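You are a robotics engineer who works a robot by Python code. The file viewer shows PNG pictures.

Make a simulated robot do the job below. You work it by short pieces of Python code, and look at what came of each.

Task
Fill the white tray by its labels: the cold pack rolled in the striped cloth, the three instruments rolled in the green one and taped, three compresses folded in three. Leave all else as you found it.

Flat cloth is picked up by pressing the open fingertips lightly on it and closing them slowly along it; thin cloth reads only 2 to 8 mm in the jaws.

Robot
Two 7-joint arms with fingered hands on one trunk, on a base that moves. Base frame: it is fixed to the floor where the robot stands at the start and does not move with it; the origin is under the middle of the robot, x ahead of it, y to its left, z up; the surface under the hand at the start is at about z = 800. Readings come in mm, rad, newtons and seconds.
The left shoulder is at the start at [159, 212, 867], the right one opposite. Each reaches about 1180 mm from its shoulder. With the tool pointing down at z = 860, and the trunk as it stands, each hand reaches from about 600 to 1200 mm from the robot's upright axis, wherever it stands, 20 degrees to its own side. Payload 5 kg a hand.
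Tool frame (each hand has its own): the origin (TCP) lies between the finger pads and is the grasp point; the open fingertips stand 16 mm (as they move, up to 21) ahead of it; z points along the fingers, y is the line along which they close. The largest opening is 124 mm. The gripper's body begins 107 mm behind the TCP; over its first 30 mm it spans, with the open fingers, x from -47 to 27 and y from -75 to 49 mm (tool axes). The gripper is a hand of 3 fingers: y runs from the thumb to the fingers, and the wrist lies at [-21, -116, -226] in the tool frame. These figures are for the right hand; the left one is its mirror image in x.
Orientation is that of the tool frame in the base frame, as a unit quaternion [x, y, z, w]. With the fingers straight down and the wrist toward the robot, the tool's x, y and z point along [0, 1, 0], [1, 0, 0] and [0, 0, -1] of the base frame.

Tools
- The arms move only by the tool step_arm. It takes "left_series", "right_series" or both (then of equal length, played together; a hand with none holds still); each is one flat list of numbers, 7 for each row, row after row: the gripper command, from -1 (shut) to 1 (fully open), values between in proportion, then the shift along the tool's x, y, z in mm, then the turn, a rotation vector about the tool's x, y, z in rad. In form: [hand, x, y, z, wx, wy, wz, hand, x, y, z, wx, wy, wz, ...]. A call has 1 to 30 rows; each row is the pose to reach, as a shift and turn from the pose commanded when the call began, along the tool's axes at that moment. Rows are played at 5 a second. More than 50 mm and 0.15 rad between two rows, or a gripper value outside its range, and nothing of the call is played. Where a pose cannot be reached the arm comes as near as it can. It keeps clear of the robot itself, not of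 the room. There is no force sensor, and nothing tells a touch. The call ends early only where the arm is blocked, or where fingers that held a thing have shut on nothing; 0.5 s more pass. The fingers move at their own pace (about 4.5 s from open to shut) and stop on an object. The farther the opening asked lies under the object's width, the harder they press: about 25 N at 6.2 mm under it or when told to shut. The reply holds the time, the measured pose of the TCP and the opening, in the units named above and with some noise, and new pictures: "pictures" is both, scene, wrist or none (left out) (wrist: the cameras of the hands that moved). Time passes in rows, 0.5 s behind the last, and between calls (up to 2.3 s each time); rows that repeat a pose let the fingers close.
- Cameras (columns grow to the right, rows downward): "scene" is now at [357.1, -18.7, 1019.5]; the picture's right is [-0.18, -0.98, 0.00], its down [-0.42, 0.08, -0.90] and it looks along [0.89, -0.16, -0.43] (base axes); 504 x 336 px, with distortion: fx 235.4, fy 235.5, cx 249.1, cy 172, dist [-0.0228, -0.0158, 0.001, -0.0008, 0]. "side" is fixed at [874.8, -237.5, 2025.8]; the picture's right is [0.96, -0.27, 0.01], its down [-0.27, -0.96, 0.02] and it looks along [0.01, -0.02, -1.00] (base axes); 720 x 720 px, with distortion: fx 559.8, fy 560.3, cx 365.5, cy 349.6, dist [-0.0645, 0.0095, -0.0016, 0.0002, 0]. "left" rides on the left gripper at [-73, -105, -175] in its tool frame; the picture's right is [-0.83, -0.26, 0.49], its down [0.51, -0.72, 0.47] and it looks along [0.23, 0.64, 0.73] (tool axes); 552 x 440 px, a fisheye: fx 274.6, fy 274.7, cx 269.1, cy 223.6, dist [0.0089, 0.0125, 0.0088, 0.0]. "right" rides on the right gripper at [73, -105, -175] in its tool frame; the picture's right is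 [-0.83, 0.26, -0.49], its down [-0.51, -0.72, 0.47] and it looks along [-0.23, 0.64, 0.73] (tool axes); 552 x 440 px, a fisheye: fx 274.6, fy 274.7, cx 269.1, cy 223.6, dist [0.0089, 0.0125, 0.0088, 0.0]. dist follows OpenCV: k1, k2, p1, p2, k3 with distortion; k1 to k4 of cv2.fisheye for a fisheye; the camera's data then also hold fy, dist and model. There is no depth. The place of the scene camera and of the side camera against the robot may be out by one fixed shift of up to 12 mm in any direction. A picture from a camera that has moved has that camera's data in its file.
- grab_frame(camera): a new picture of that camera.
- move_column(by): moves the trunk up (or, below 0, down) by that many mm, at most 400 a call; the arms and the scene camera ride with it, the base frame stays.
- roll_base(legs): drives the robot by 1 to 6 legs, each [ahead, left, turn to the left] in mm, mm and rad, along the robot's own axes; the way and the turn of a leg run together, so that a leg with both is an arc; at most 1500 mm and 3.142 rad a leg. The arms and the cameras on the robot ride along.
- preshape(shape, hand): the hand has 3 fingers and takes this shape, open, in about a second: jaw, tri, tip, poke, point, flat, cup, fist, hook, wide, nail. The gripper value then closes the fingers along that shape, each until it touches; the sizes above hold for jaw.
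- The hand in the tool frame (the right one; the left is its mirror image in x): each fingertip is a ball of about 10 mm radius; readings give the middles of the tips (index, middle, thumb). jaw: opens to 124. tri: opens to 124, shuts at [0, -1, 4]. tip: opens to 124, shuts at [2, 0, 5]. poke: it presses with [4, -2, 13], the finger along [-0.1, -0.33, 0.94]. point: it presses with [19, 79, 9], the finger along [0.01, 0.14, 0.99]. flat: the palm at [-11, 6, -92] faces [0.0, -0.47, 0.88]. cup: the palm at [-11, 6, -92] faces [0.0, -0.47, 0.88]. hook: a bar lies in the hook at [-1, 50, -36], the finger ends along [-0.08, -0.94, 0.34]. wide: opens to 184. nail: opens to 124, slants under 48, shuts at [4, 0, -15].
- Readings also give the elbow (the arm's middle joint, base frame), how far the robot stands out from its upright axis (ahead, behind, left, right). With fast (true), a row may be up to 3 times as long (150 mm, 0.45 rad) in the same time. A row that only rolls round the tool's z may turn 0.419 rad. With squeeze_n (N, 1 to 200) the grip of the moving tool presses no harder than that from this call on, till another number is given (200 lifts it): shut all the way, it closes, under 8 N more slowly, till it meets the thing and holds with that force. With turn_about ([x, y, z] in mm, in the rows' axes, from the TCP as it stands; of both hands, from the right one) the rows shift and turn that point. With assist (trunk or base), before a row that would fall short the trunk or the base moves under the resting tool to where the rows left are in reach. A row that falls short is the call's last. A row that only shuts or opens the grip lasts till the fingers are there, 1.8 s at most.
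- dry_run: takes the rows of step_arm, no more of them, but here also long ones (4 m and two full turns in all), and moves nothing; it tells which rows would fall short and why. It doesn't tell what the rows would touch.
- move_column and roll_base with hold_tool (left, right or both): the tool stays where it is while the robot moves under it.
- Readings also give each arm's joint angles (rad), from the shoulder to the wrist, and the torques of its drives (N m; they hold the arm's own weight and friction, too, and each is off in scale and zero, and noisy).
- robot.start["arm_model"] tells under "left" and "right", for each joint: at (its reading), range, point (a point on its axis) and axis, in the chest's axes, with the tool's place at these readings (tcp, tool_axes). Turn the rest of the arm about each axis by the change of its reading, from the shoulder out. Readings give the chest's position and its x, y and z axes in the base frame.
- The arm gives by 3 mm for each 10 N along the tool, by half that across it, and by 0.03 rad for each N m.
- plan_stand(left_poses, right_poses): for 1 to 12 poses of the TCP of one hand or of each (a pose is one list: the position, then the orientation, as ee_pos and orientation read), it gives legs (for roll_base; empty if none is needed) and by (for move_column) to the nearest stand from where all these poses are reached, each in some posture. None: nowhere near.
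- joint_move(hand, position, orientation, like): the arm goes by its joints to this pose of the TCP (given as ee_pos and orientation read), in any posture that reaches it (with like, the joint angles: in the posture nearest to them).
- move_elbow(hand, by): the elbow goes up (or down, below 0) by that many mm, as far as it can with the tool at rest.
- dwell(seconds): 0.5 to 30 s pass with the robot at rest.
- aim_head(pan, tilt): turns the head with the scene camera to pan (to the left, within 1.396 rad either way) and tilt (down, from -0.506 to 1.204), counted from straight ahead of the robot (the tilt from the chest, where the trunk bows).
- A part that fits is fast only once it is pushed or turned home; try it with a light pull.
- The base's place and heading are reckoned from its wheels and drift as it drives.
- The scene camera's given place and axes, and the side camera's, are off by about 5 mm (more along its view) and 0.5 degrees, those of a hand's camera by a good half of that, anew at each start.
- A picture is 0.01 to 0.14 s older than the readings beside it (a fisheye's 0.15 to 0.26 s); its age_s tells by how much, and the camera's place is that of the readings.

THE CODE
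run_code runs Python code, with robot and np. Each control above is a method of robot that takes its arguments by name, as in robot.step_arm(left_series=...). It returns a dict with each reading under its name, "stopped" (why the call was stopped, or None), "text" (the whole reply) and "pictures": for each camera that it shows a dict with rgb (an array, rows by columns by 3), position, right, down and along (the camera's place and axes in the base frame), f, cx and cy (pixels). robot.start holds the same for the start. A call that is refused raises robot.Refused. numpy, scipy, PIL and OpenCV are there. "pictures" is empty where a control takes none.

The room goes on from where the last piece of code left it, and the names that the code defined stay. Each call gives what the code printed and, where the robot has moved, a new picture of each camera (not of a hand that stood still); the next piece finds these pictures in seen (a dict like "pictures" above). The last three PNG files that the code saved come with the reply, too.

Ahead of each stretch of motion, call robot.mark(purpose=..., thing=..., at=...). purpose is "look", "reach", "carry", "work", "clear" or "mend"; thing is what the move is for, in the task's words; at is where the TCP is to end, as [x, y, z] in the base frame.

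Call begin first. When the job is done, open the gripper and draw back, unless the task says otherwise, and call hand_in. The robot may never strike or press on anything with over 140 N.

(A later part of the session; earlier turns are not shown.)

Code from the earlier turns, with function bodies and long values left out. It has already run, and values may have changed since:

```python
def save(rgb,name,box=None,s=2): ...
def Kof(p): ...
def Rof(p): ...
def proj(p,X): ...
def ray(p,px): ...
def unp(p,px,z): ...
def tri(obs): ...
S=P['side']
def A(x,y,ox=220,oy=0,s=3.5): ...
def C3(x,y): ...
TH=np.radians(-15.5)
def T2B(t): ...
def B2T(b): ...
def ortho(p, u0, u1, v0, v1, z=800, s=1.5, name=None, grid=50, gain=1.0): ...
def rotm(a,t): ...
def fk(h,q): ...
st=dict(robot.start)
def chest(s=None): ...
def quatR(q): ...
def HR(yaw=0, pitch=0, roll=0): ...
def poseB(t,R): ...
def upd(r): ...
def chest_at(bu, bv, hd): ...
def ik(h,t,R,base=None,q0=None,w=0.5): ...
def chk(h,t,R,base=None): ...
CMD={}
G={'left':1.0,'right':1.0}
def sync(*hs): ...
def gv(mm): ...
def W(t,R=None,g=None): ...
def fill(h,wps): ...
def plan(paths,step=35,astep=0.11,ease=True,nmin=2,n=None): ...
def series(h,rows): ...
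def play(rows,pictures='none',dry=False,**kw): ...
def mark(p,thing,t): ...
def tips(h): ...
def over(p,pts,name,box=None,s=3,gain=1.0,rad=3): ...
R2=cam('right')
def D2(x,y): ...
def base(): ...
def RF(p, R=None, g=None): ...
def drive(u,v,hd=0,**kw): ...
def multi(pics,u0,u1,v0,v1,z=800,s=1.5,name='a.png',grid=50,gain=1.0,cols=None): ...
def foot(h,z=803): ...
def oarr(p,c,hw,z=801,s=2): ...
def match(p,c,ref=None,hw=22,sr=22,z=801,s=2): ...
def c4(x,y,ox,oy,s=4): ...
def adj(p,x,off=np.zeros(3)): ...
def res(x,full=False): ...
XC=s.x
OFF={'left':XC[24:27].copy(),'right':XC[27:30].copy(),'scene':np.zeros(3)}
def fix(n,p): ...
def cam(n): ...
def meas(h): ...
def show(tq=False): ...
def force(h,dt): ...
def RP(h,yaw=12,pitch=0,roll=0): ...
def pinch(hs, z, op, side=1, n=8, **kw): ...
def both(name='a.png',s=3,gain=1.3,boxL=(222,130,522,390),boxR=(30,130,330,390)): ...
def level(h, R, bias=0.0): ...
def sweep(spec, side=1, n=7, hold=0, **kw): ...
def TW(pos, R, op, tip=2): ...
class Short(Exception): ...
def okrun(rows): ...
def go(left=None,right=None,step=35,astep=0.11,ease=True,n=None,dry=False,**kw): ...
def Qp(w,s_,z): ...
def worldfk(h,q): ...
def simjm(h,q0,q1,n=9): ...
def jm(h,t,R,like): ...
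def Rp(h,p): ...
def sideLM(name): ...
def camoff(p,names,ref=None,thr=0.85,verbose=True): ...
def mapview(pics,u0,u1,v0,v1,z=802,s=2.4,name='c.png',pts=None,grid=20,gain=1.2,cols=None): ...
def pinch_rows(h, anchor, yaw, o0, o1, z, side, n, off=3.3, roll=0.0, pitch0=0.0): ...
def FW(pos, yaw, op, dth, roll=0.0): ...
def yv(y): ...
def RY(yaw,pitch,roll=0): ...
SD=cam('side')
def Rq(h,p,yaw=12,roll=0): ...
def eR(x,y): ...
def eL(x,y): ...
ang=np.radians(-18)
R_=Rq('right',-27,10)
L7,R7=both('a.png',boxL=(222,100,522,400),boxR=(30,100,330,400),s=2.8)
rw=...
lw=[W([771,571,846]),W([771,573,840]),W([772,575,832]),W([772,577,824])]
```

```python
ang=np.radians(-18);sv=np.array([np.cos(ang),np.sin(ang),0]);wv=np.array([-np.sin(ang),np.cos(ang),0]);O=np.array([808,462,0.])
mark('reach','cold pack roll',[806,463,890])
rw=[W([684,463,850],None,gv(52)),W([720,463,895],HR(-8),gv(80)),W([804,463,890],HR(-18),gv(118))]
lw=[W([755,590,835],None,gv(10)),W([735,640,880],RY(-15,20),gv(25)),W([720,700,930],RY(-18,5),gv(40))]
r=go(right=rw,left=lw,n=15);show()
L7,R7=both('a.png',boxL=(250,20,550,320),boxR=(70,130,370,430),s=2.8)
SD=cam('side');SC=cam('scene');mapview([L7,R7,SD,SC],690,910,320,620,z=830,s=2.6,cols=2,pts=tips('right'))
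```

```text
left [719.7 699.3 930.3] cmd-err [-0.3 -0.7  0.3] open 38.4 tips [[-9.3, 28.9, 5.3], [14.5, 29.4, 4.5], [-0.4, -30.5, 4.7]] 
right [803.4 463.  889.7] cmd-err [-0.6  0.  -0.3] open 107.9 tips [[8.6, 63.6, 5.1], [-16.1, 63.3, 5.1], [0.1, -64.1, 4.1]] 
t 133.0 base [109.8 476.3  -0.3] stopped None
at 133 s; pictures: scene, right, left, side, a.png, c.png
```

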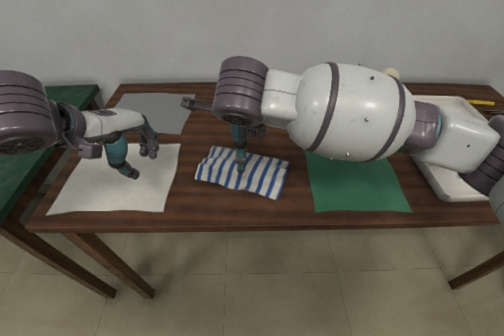

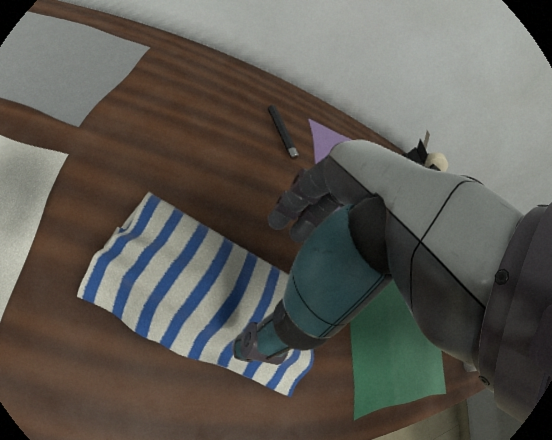

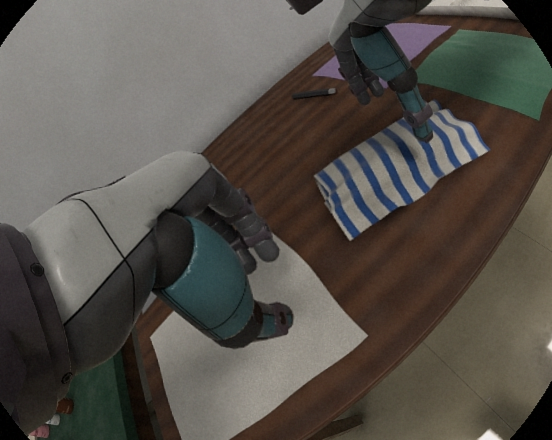

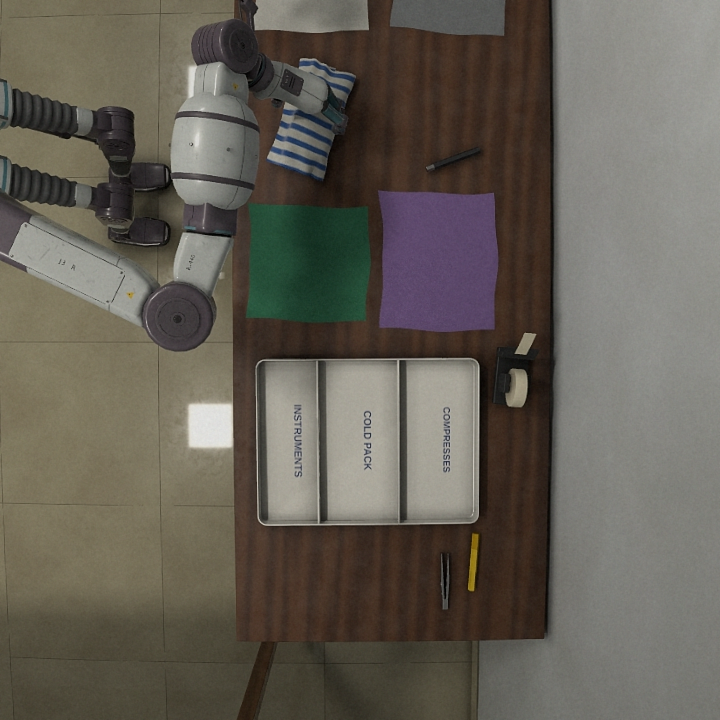

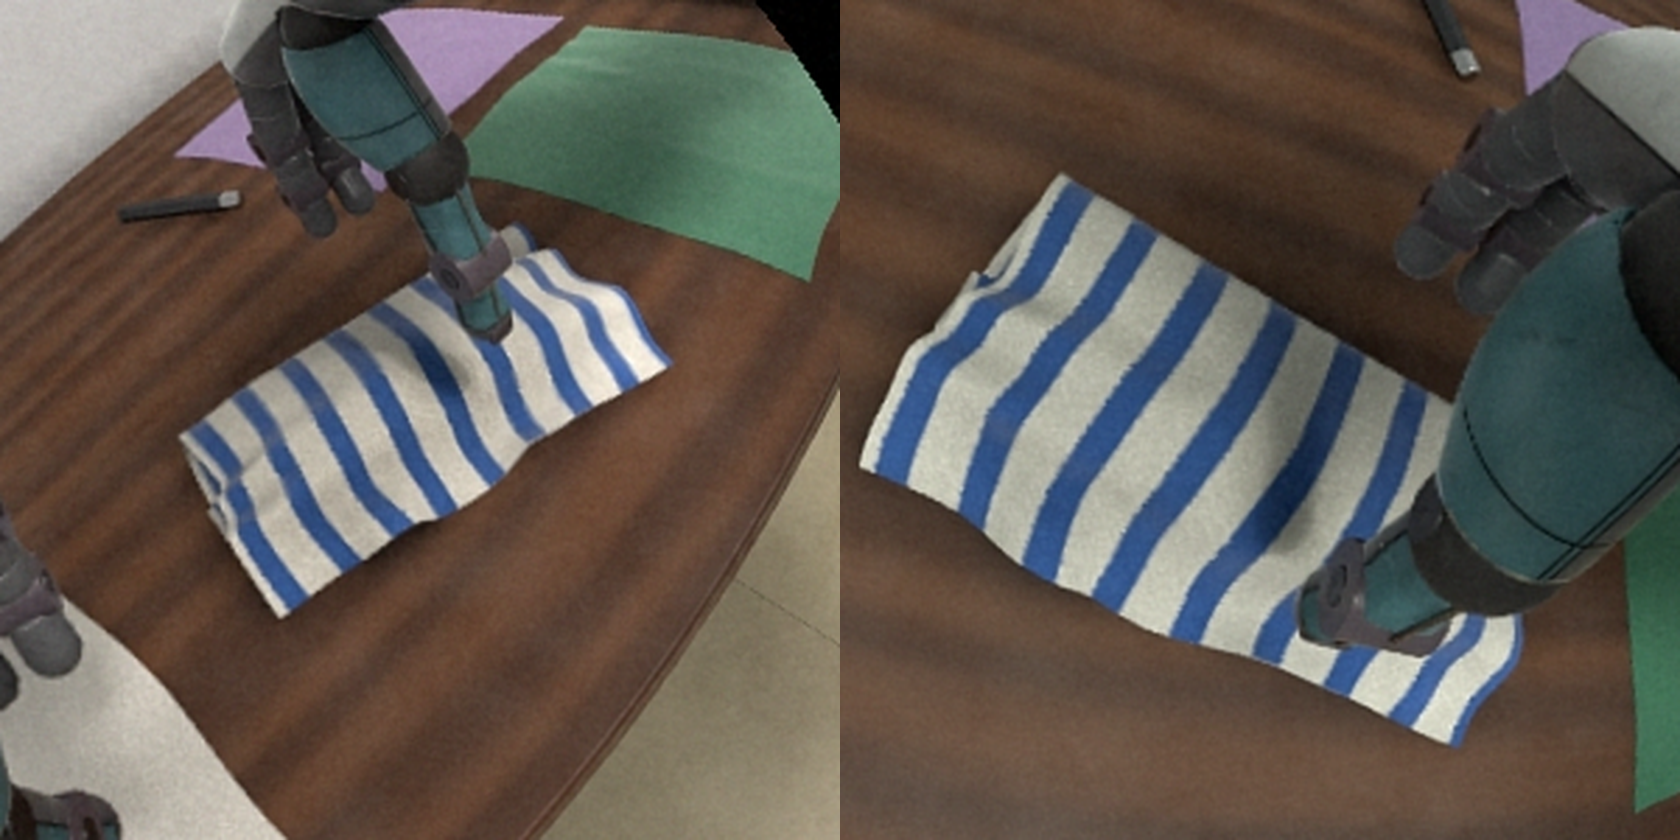

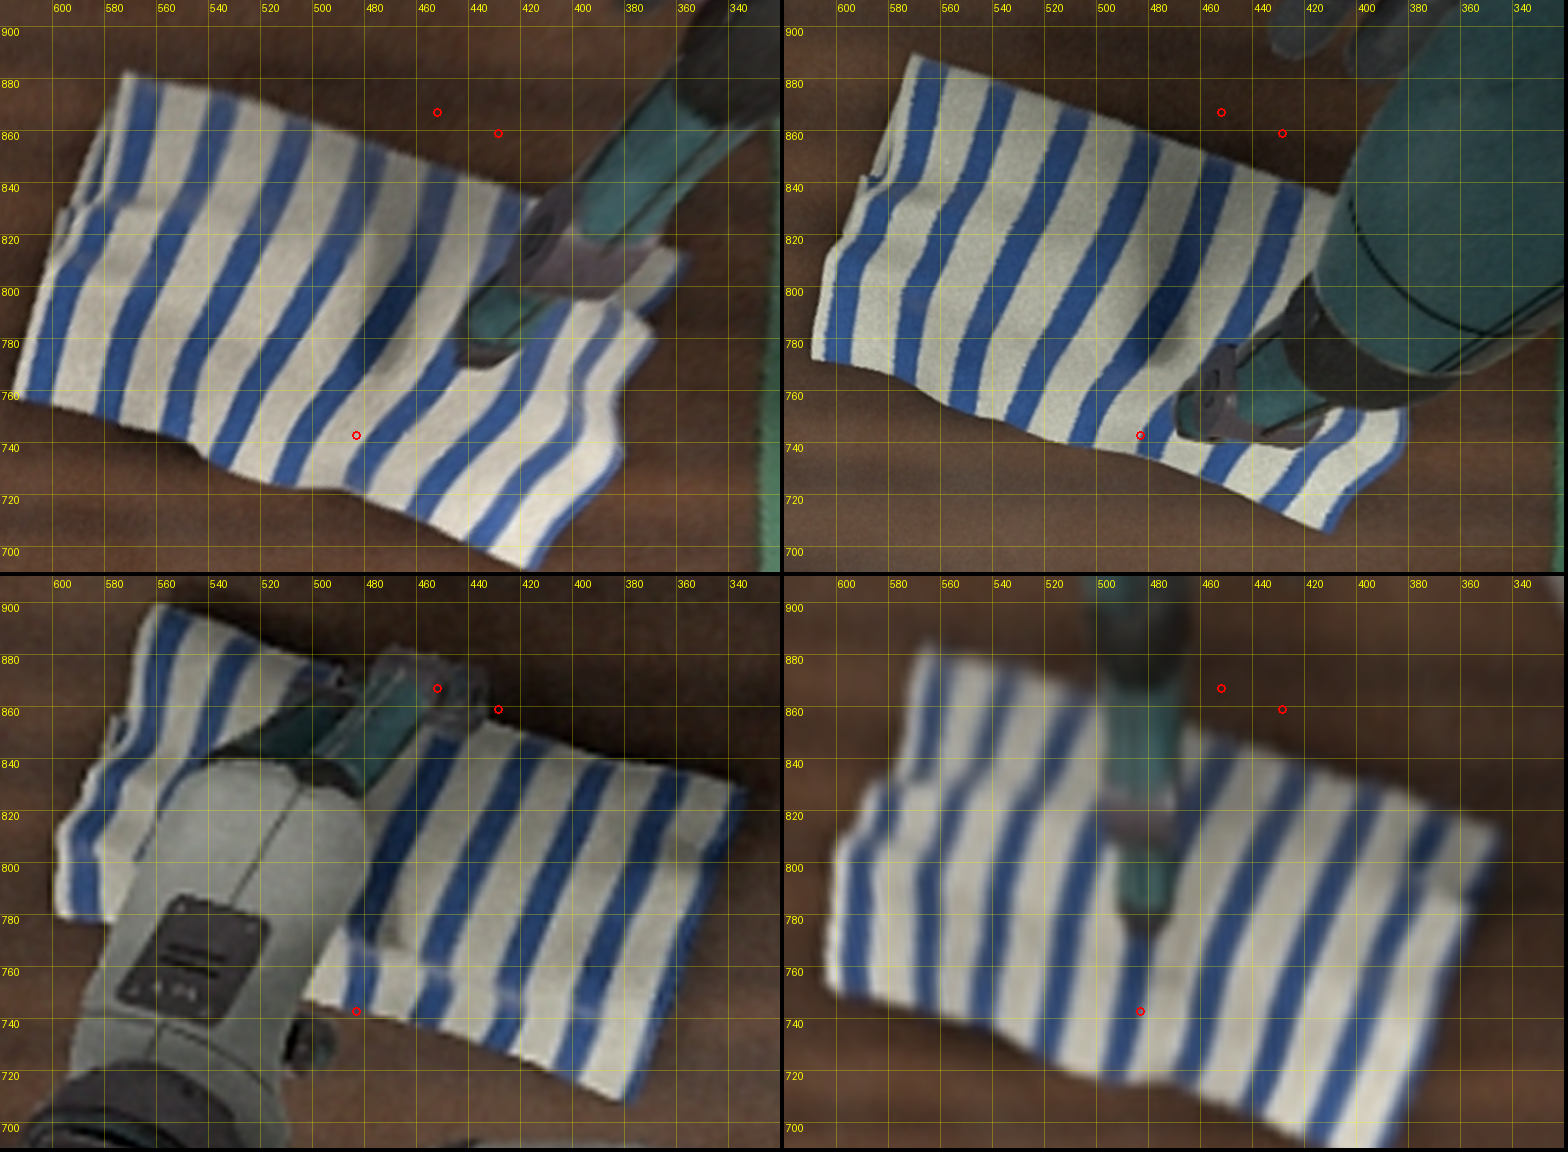

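```python
mark('reach','cold pack roll',[809,464,821])
r=go(right=[W([808,464,850],None,gv(118)),W([809,464,821],HR(-18,1))],step=22);show()
r=go(right=[W([809,464,821],None,-1)],n=1,squeeze_n=15);show()
if st['right_opening']>92:
    r=go(right=[W([809,464,821],None,-1)],n=2,ease=False);show()
mark('carry','cold pack roll',[900,-235,826])
r=go(right=[W([809,464,850]),W([815,455,905],HR(-10,0))],step=22);show()
L7,R7=both('a.png',boxL=(250,20,550,320),boxR=(70,130,370,430),s=2.8)
SC=cam('scene');save(SC['rgb'],'c.png',(180,110,310,200),9)
```

```text
left [719.7 699.3 930.3] cmd-err [-0.3 -0.7  0.3] open 38.8 tips [[-9.3, 28.9, 5.3], [15.5, 30.0, 5.0], [-0.1, -30.3, 3.8]] 
right [809.  464.2 820.4] cmd-err [ 0.   0.2 -0.6] open 115.5 tips [[9.4, 68.6, 4.3], [-15.7, 67.5, 4.8], [0.2, -69.8, 2.5]] 
t 134.5 base [109.8 476.3  -0.3] stopped None
left [719.8 699.3 930.2] cmd-err [-0.2 -0.7  0.2] open 38.8 tips [[-9.3, 28.9, 5.3], [15.5, 30.0, 5.0], [-0.1, -30.3, 3.8]] 
right [808.8 464.2 820.5] cmd-err [-0.2  0.2 -0.5] open 79.8 tips [[7.5, 48.2, 4.5], [-14.5, 48.3, 5.5], [0.1, -52.8, 4.3]] 
t 137.5 base [109.8 476.3  -0.3] stopped None
left [719.9 699.4 930. ] cmd-err [-0.1 -0.6  0. ] open 38.8 tips [[-9.3, 28.9, 5.3], [15.5, 30.0, 5.0], [-0.1, -30.3, 3.8]] 
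right [814.5 455.4 905.2] cmd-err [-0.5  0.4  0.2] open 78.3 tips [[7.5, 48.2, 4.5], [-15.2, 47.2, 4.8], [-0.8, -52.8, 3.2]] 
t 139.3 base [109.8 476.3  -0.3] stopped None
at 140 s; pictures: scene, right, side, a.png, c.png
```

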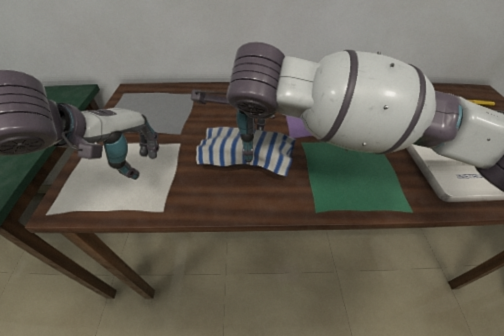

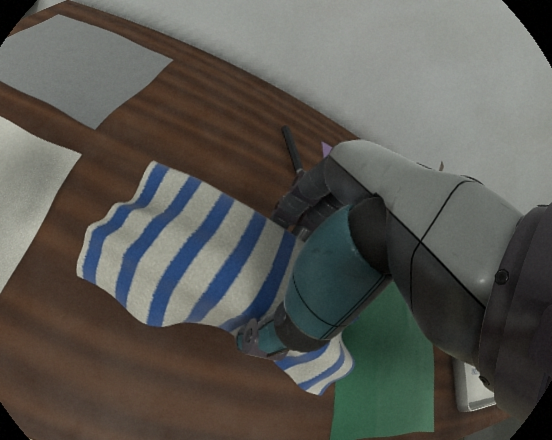

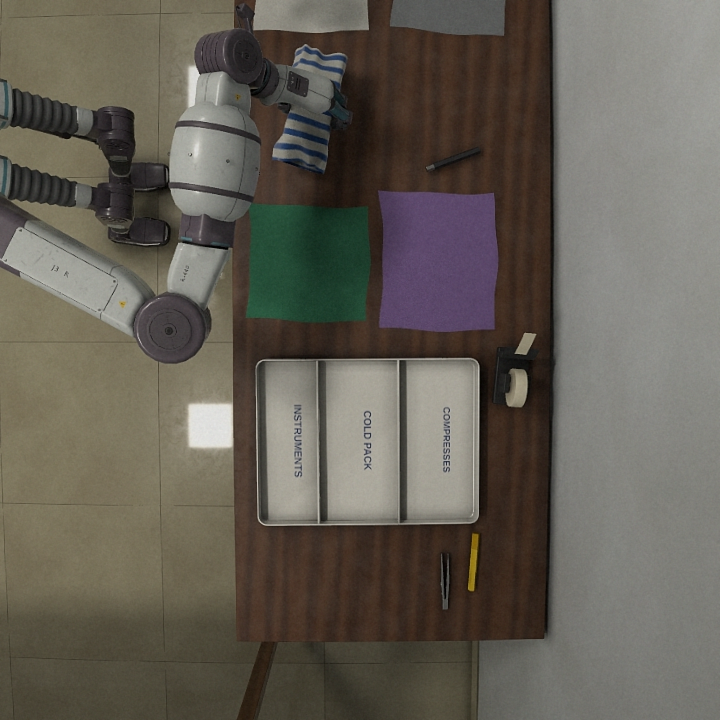

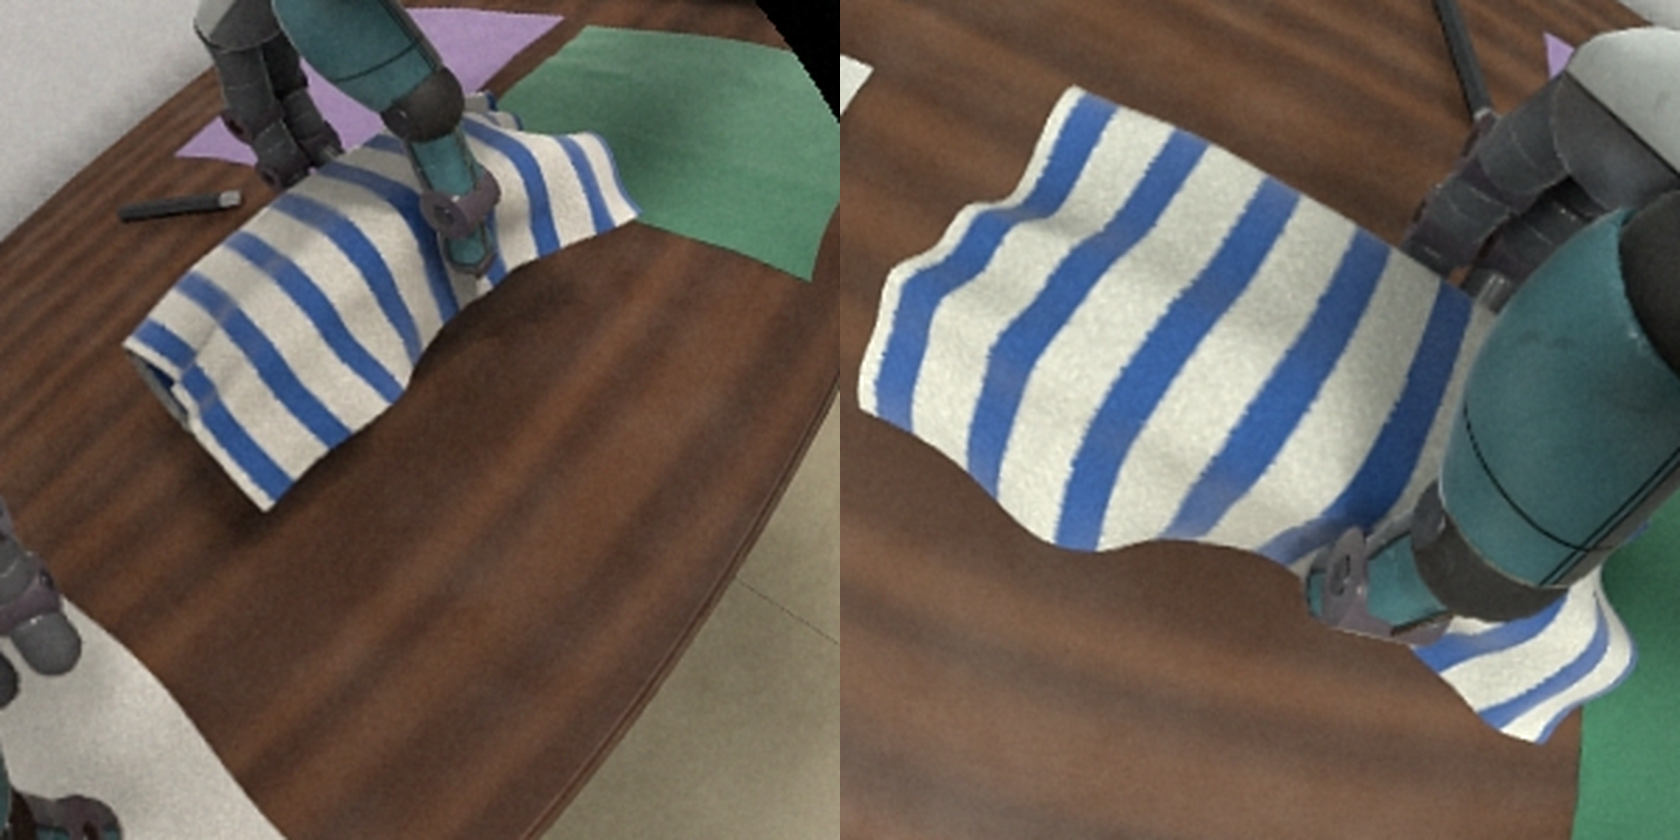

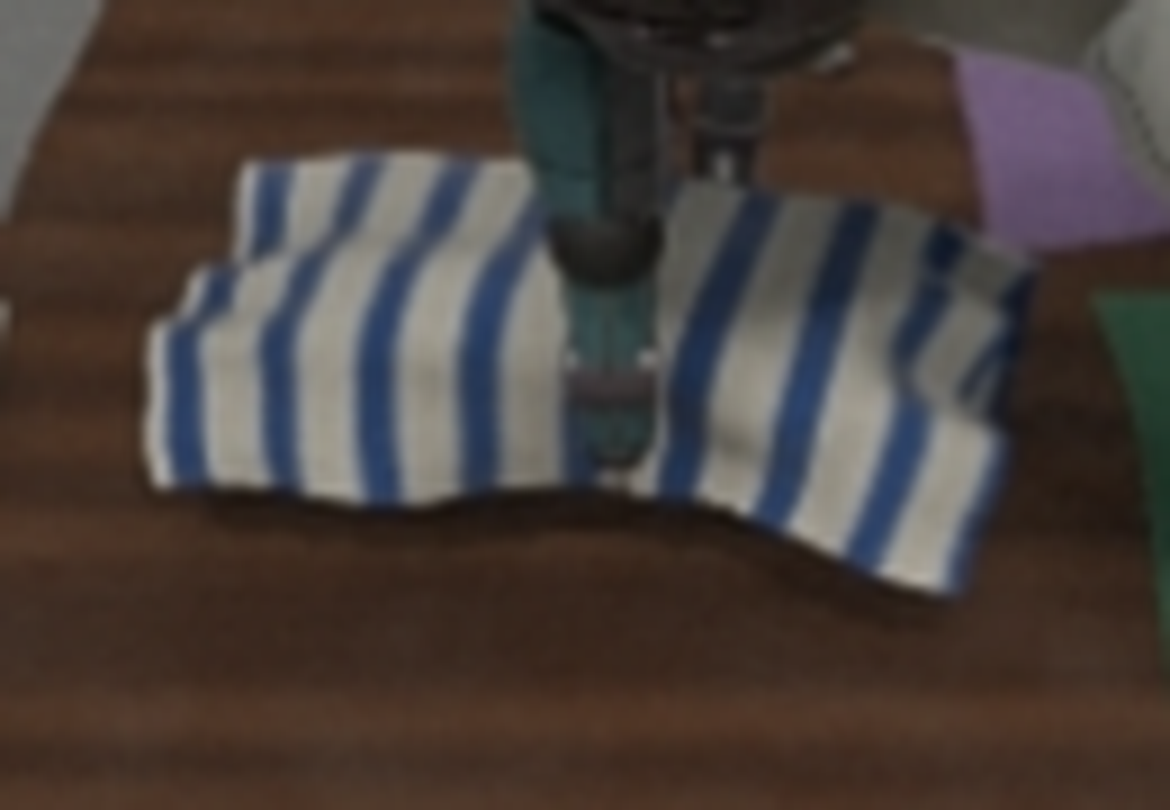

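```python
r=drive(230,-290,0);show()
V={k:cam(k) for k in('left','right','scene','side')}
for k in('left','right','scene'): print(k,camoff(V[k],['g0','g1','g2','g3','p0','p1','p2','p3','t_cmp','t_cmp2','t_cp','t_cp2','t_in','t_in2'],thr=0.8))
mapview([V[k] for k in('left','right','scene','side')],650,1200,-450,20,z=828,s=1.5,cols=2,grid=50,pts=tips('right'))
```

```text
left [834.7 -67.8 930.1] cmd-err [0. 0. 0.] open 38.8 tips [[-9.3, 28.9, 5.3], [15.5, 30.0, 5.0], [-0.1, -30.3, 3.8]] 
right [ 930.2 -312.5  904.5] cmd-err [0. 0. 0.] open 78.3 tips [[7.5, 48.2, 4.5], [-15.2, 47.2, 4.8], [-0.8, -52.8, 3.2]] 
t 162.3 base [ 223.6 -292.4   -0.2] stopped None
[('p0', [0.4000000059604645, 8.800000190734863]), ('t_in', [1.0, 6.5]), ('t_in2', [1.2999999523162842, 6.599999904632568])]
left [-0.7 -6.9 -0.9]
[('p2', [-1.399999976158142, 4.699999809265137]), ('t_cmp', [0.699999988079071, 9.5]), ('t_cmp2', [1.0, 10.0]), ('t_in', [2.5, 11.399999618530273])]
right [ -2.5 -10.2   1.9]
[('p0', [-4.5, 7.300000190734863]), ('p2', [-0.8999999761581421, 9.600000381469727]), ('p3', [-1.5, 8.199999809265137]), ('t_in', [0.5, 8.800000190734863]), ('t_in2', [1.0, 8.899999618530273])]
scene [ 0.4 -8.8  0.1]
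at 162 s; pictures: scene, right, left, side, c.png
```

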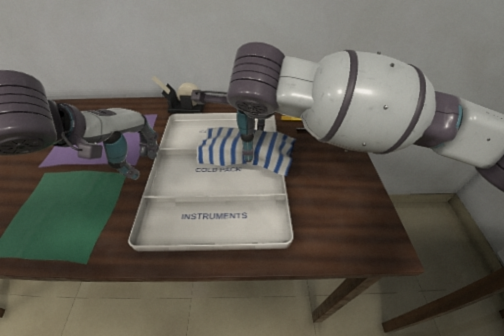

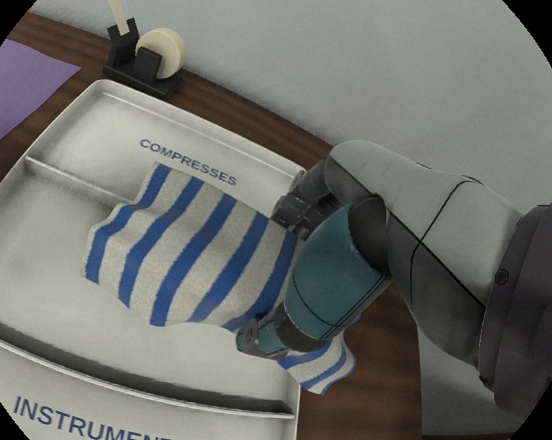

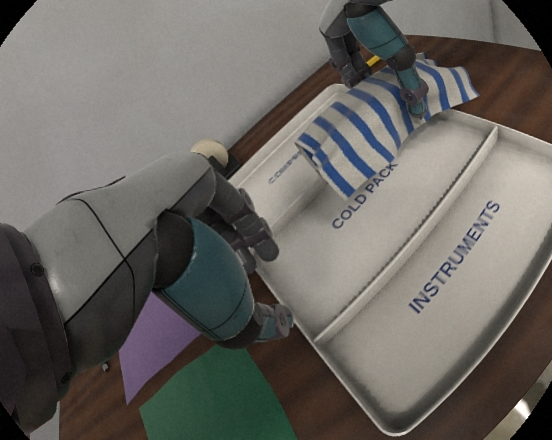

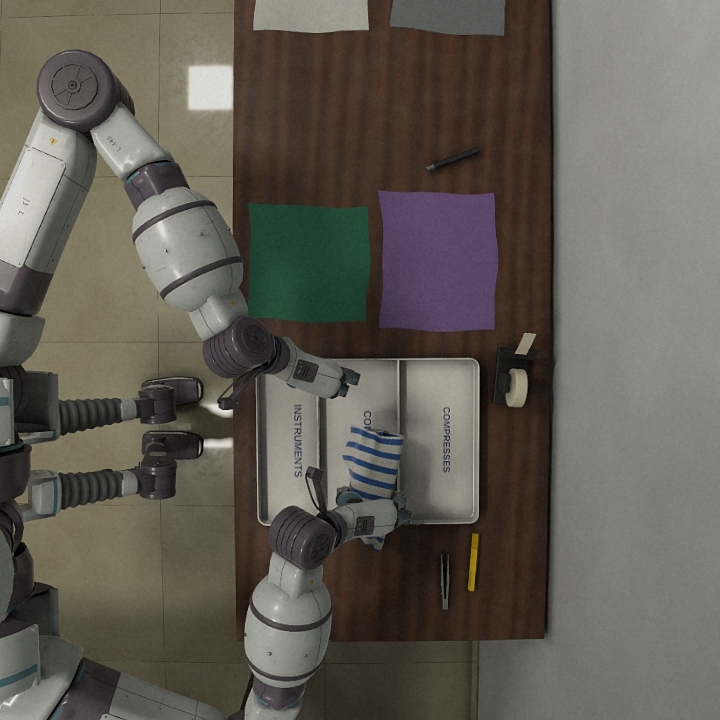

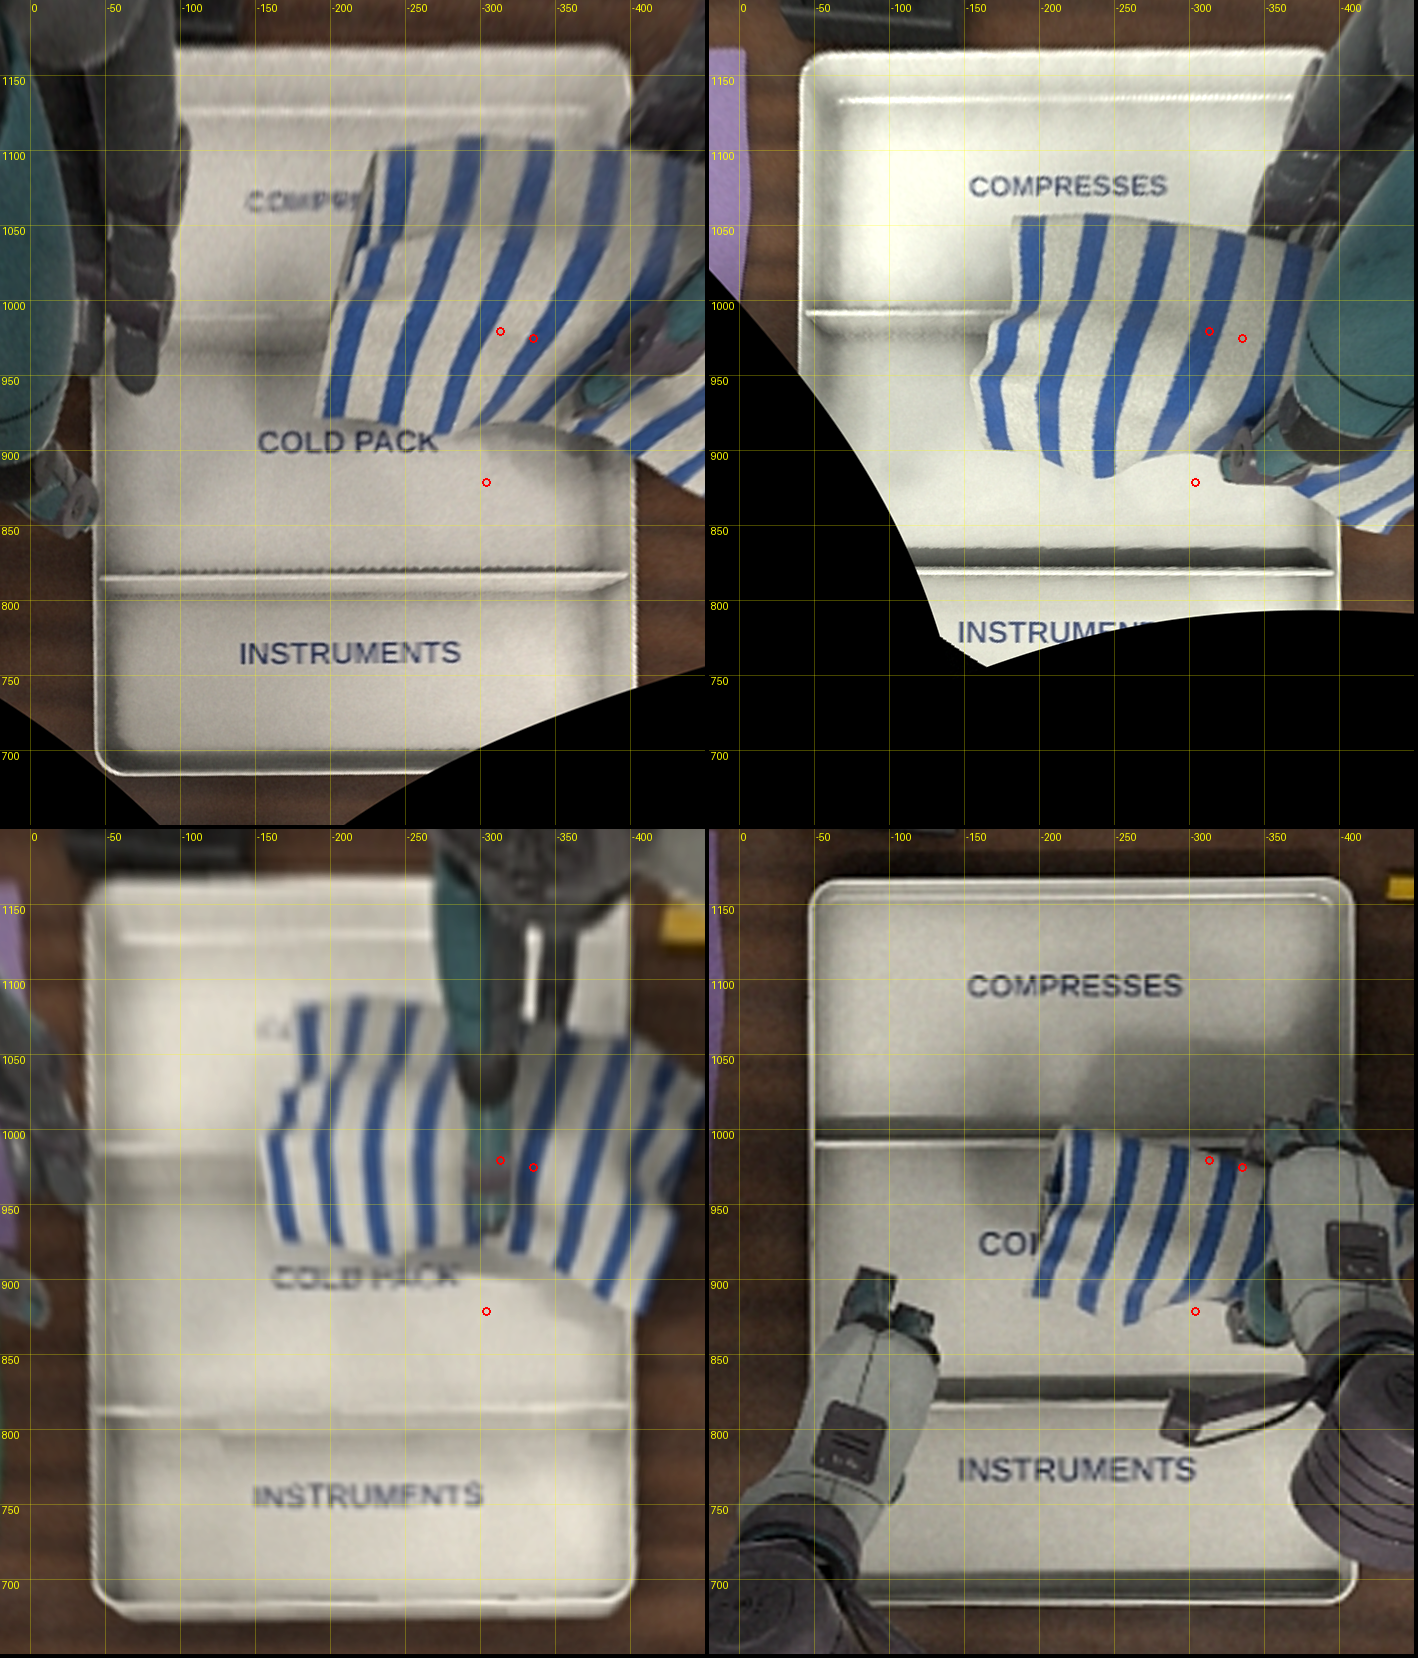

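```python
BD=np.zeros(3)
def drift(d):
    global BD
    d=np.array([d[0],d[1],0.]);BD=BD+d
    for k in OFF: OFF[k]=OFF[k]+d
    for h in CMD: CMD[h]=(CMD[h][0]+d,CMD[h][1])
def base():
    b=st['robot x, y, heading'];t=B2T([b[0],b[1],0])+BD;return t[0],t[1],np.degrees(b[2]-TH)
drift([-1,-8.3])
mark('carry','cold pack roll',[903,-231,824])
rw=[W([925,-255,892],HR(-2,0)),W([916,-231,852],HR(0,0)),W([910,-231,834]),W([903,-231,824])]
lw=[W([835,-30,950],RY(-18,5)),W([835,-10,965]),W([835,-8,968]),W([835,-8,970])]
r=go(right=rw,left=lw,step=20);show(True)
L7,R7=both('a.png',boxL=(250,60,550,360),boxR=(50,120,350,420),s=2.8)
```

```text
left [834.9  -7.2 970.2] cmd-err [-0.1  0.8  0.2] open 38.8 tips [[-9.3, 28.9, 5.3], [15.5, 30.0, 5.0], [-0.1, -30.3, 3.8]] tq [19.86, -1.66, 15.37, 0.36, -0.69, 1.01, -0.04]
right [ 902.5 -230.4  824.5] cmd-err [-0.5  0.6  0.5] open 78.3 tips [[9.4, 47.6, 6.0], [-15.2, 47.2, 4.8], [-0.8, -52.8, 3.2]] tq [37.39, 1.34, 19.49, 4.16, -1.32, 0.02, -0.19]
t 164.6 base [ 222.4 -300.5   -0.2] stopped None
at 165 s; pictures: scene, right, left, side, a.png
```

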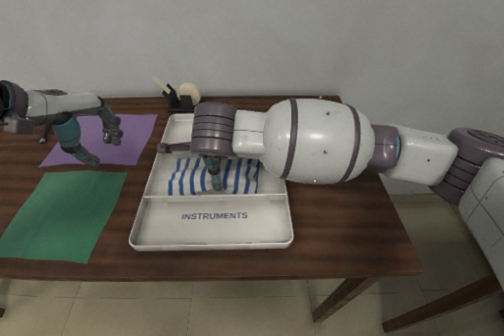

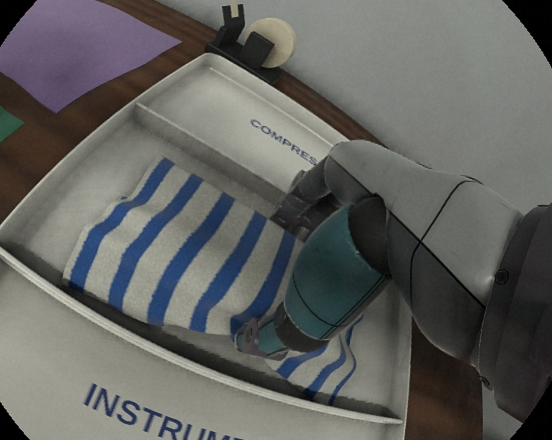

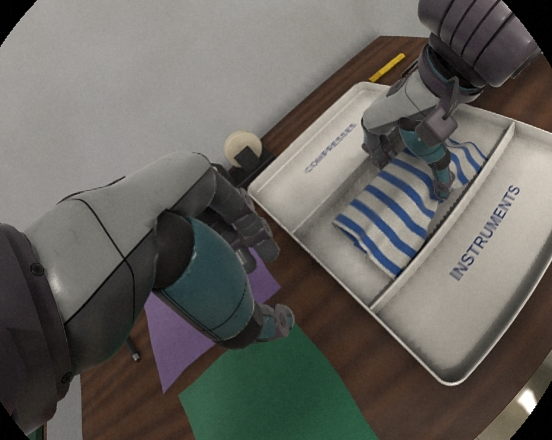

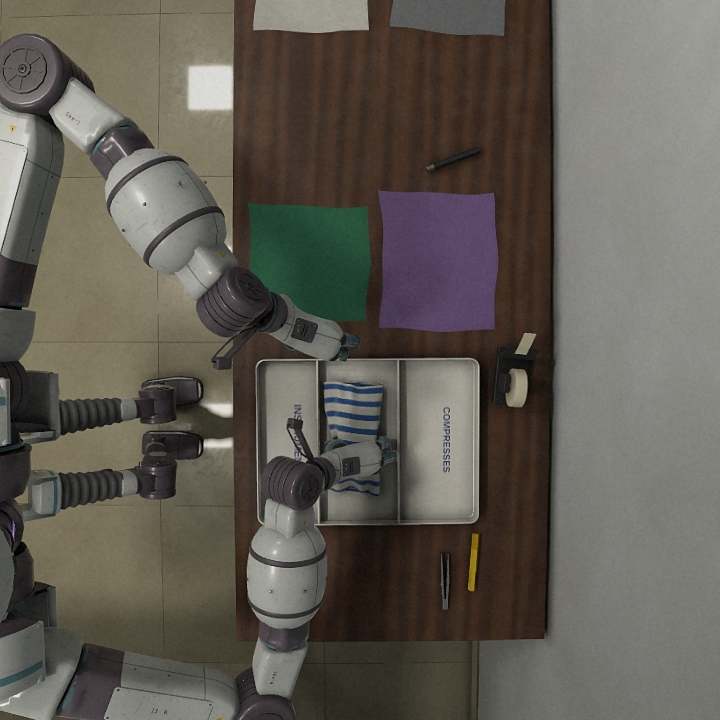

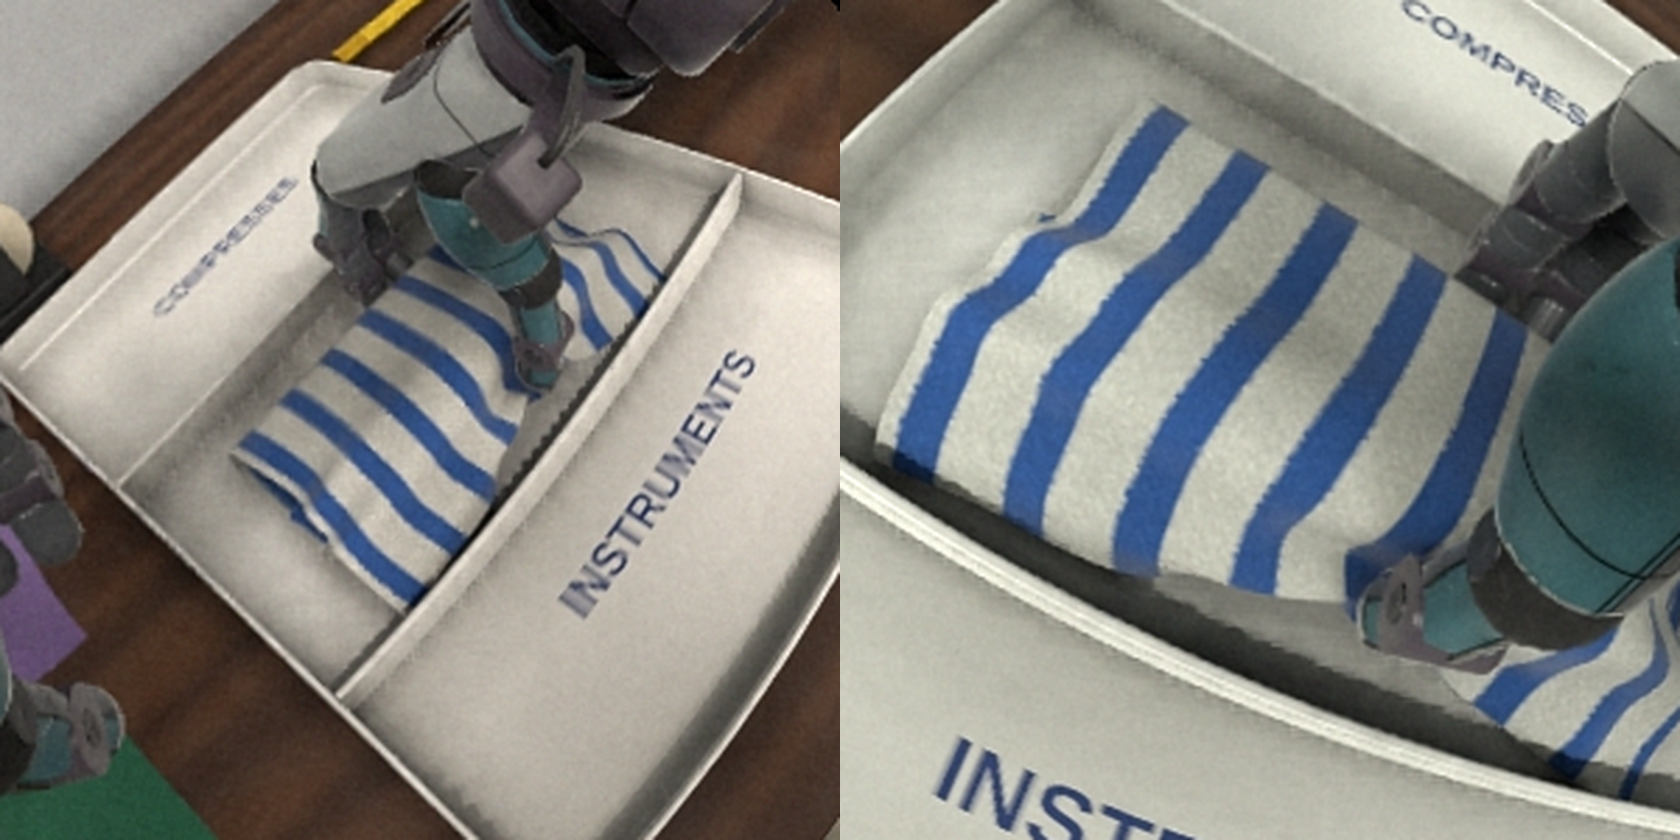

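```python
mark('clear','cold pack roll',[885,-231,890])
rw=[W([903,-231,823.5],None,gv(86)),W([903,-231,824],None,gv(92)),TW([958,-231,820],HR(0,-18),92,0),TW([945,-231,819],HR(0,-20),92,0),TW([929,-231,819],HR(0,-20),92,0)]
G['right']=gv(80)
r=go(right=rw,n=13);show()
r=go(right=[TW([938,-231,826],HR(0,-20),92,0),W([905,-240,890],HR(0,-10),gv(80)),W([960,-330,915],HR(0,0),gv(60))],step=30);show()
L7,R7=both('a.png',boxL=(250,60,550,360),boxR=(0,120,300,420),s=2.8)
SD=cam('side');ortho(SD,780,1020,-430,-30,z=820,s=3,name='b.png',gain=1.3,grid=20)
```

```text
left [834.8  -7.2 969.9] cmd-err [-0.2  0.8 -0.1] open 38.8 tips [[-9.3, 28.9, 5.3], [15.5, 30.0, 5.0], [-0.1, -30.3, 3.8]] 
right [ 878.2 -230.6  843.1] cmd-err [0.1 0.4 0.3] open 92.0 tips [[8.9, 56.6, 4.5], [-14.7, 56.3, 5.4], [-0.3, -57.6, 2.1]] 
t 167.6 base [ 222.5 -300.5   -0.2] stopped None
left [834.6  -7.  970.1] cmd-err [-0.4  1.   0.1] open 38.8 tips [[-9.3, 28.9, 5.3], [15.5, 30.0, 5.0], [-0.1, -30.3, 3.8]] 
right [ 959.4 -329.2  916. ] cmd-err [-0.6  0.8  1. ] open 59.7 tips [[8.3, 38.4, 4.9], [-15.0, 40.3, 4.7], [0.2, -40.2, 4.3]] 
t 169.7 base [ 222.4 -300.5   -0.2] stopped None
at 170 s; pictures: scene, right, side, a.png, b.png
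```

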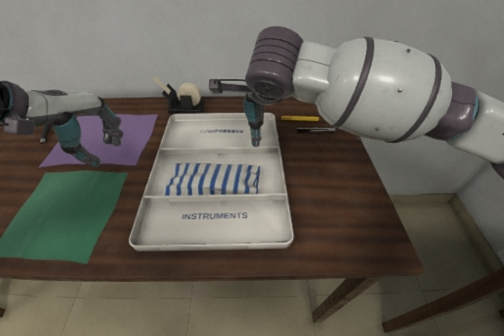

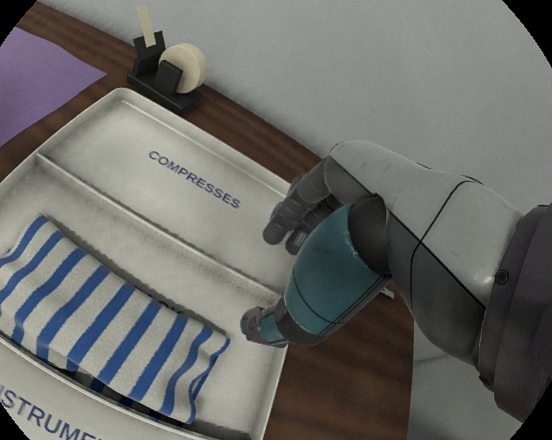

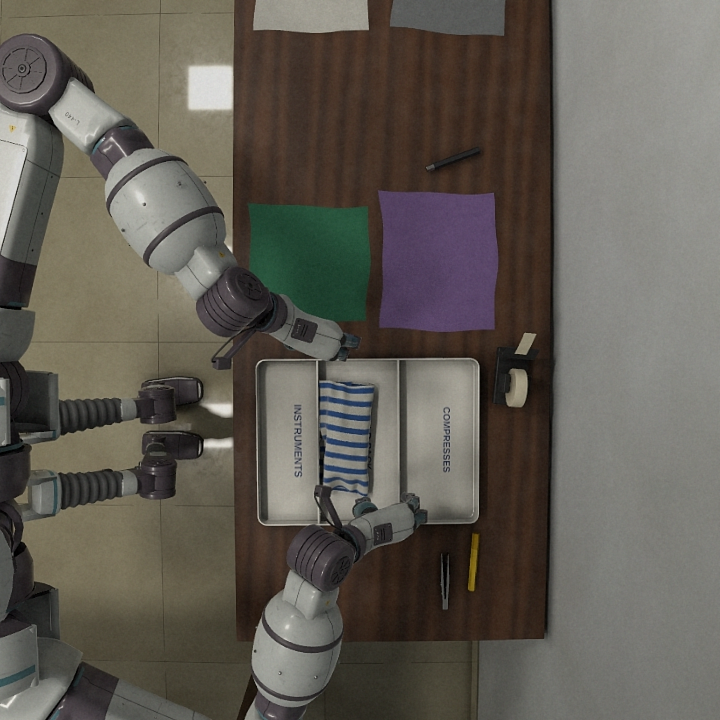

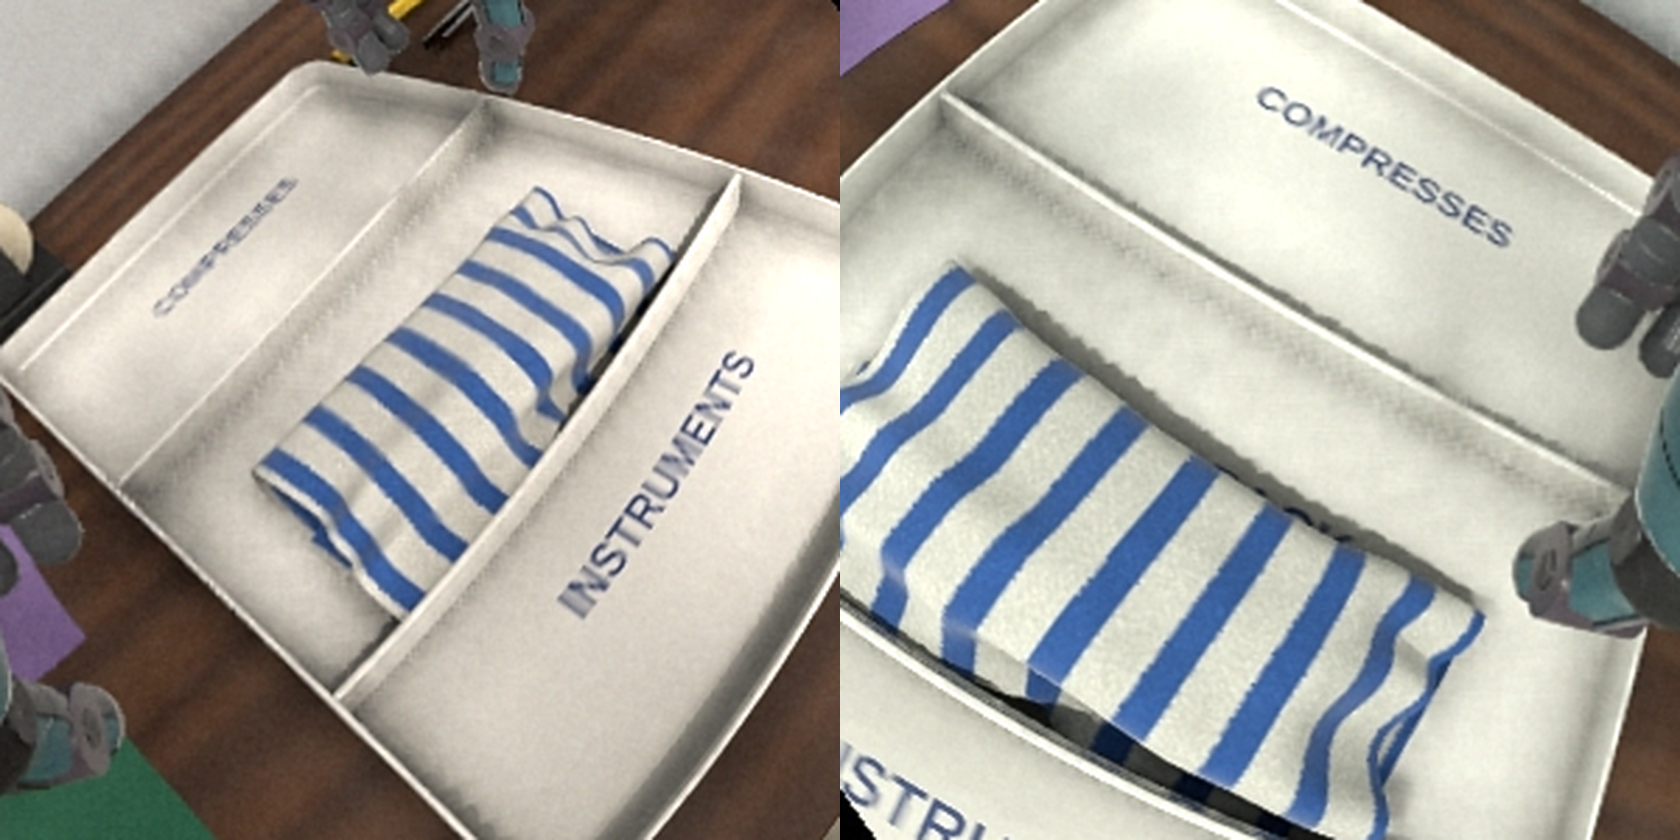

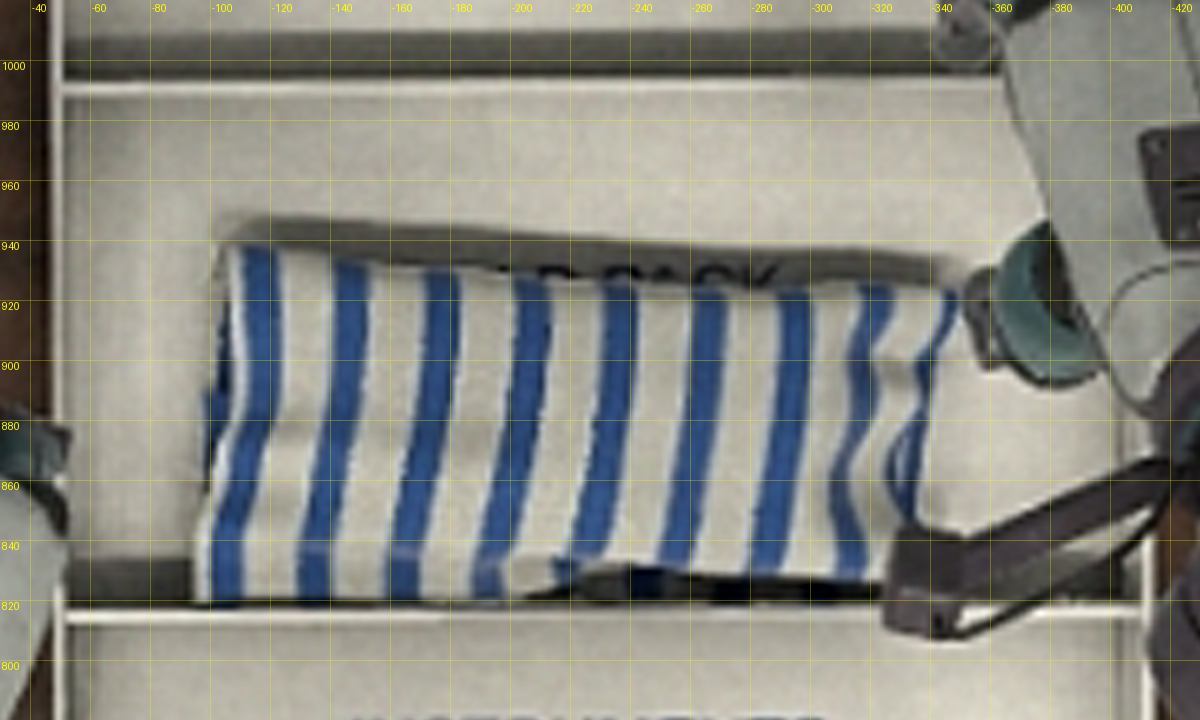

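```python
S0=fix('side',S);SC=cam('scene')
R2f=adj(R2,XC[6:12],T2B(XC[27:30]+np.array([-3.8-2,-1.2-1,0])))
mapview([S0,R2f],1060,1200,-640,-410,z=805,s=4.5,cols=1,grid=10,gain=1.5)
save(R2['rgb'],'a.png',(245,70,345,170),10)
save(SC['rgb'],'b.png',(270,100,350,145),12)
```

```text
at 170 s; pictures: c.png, a.png, b.png
```

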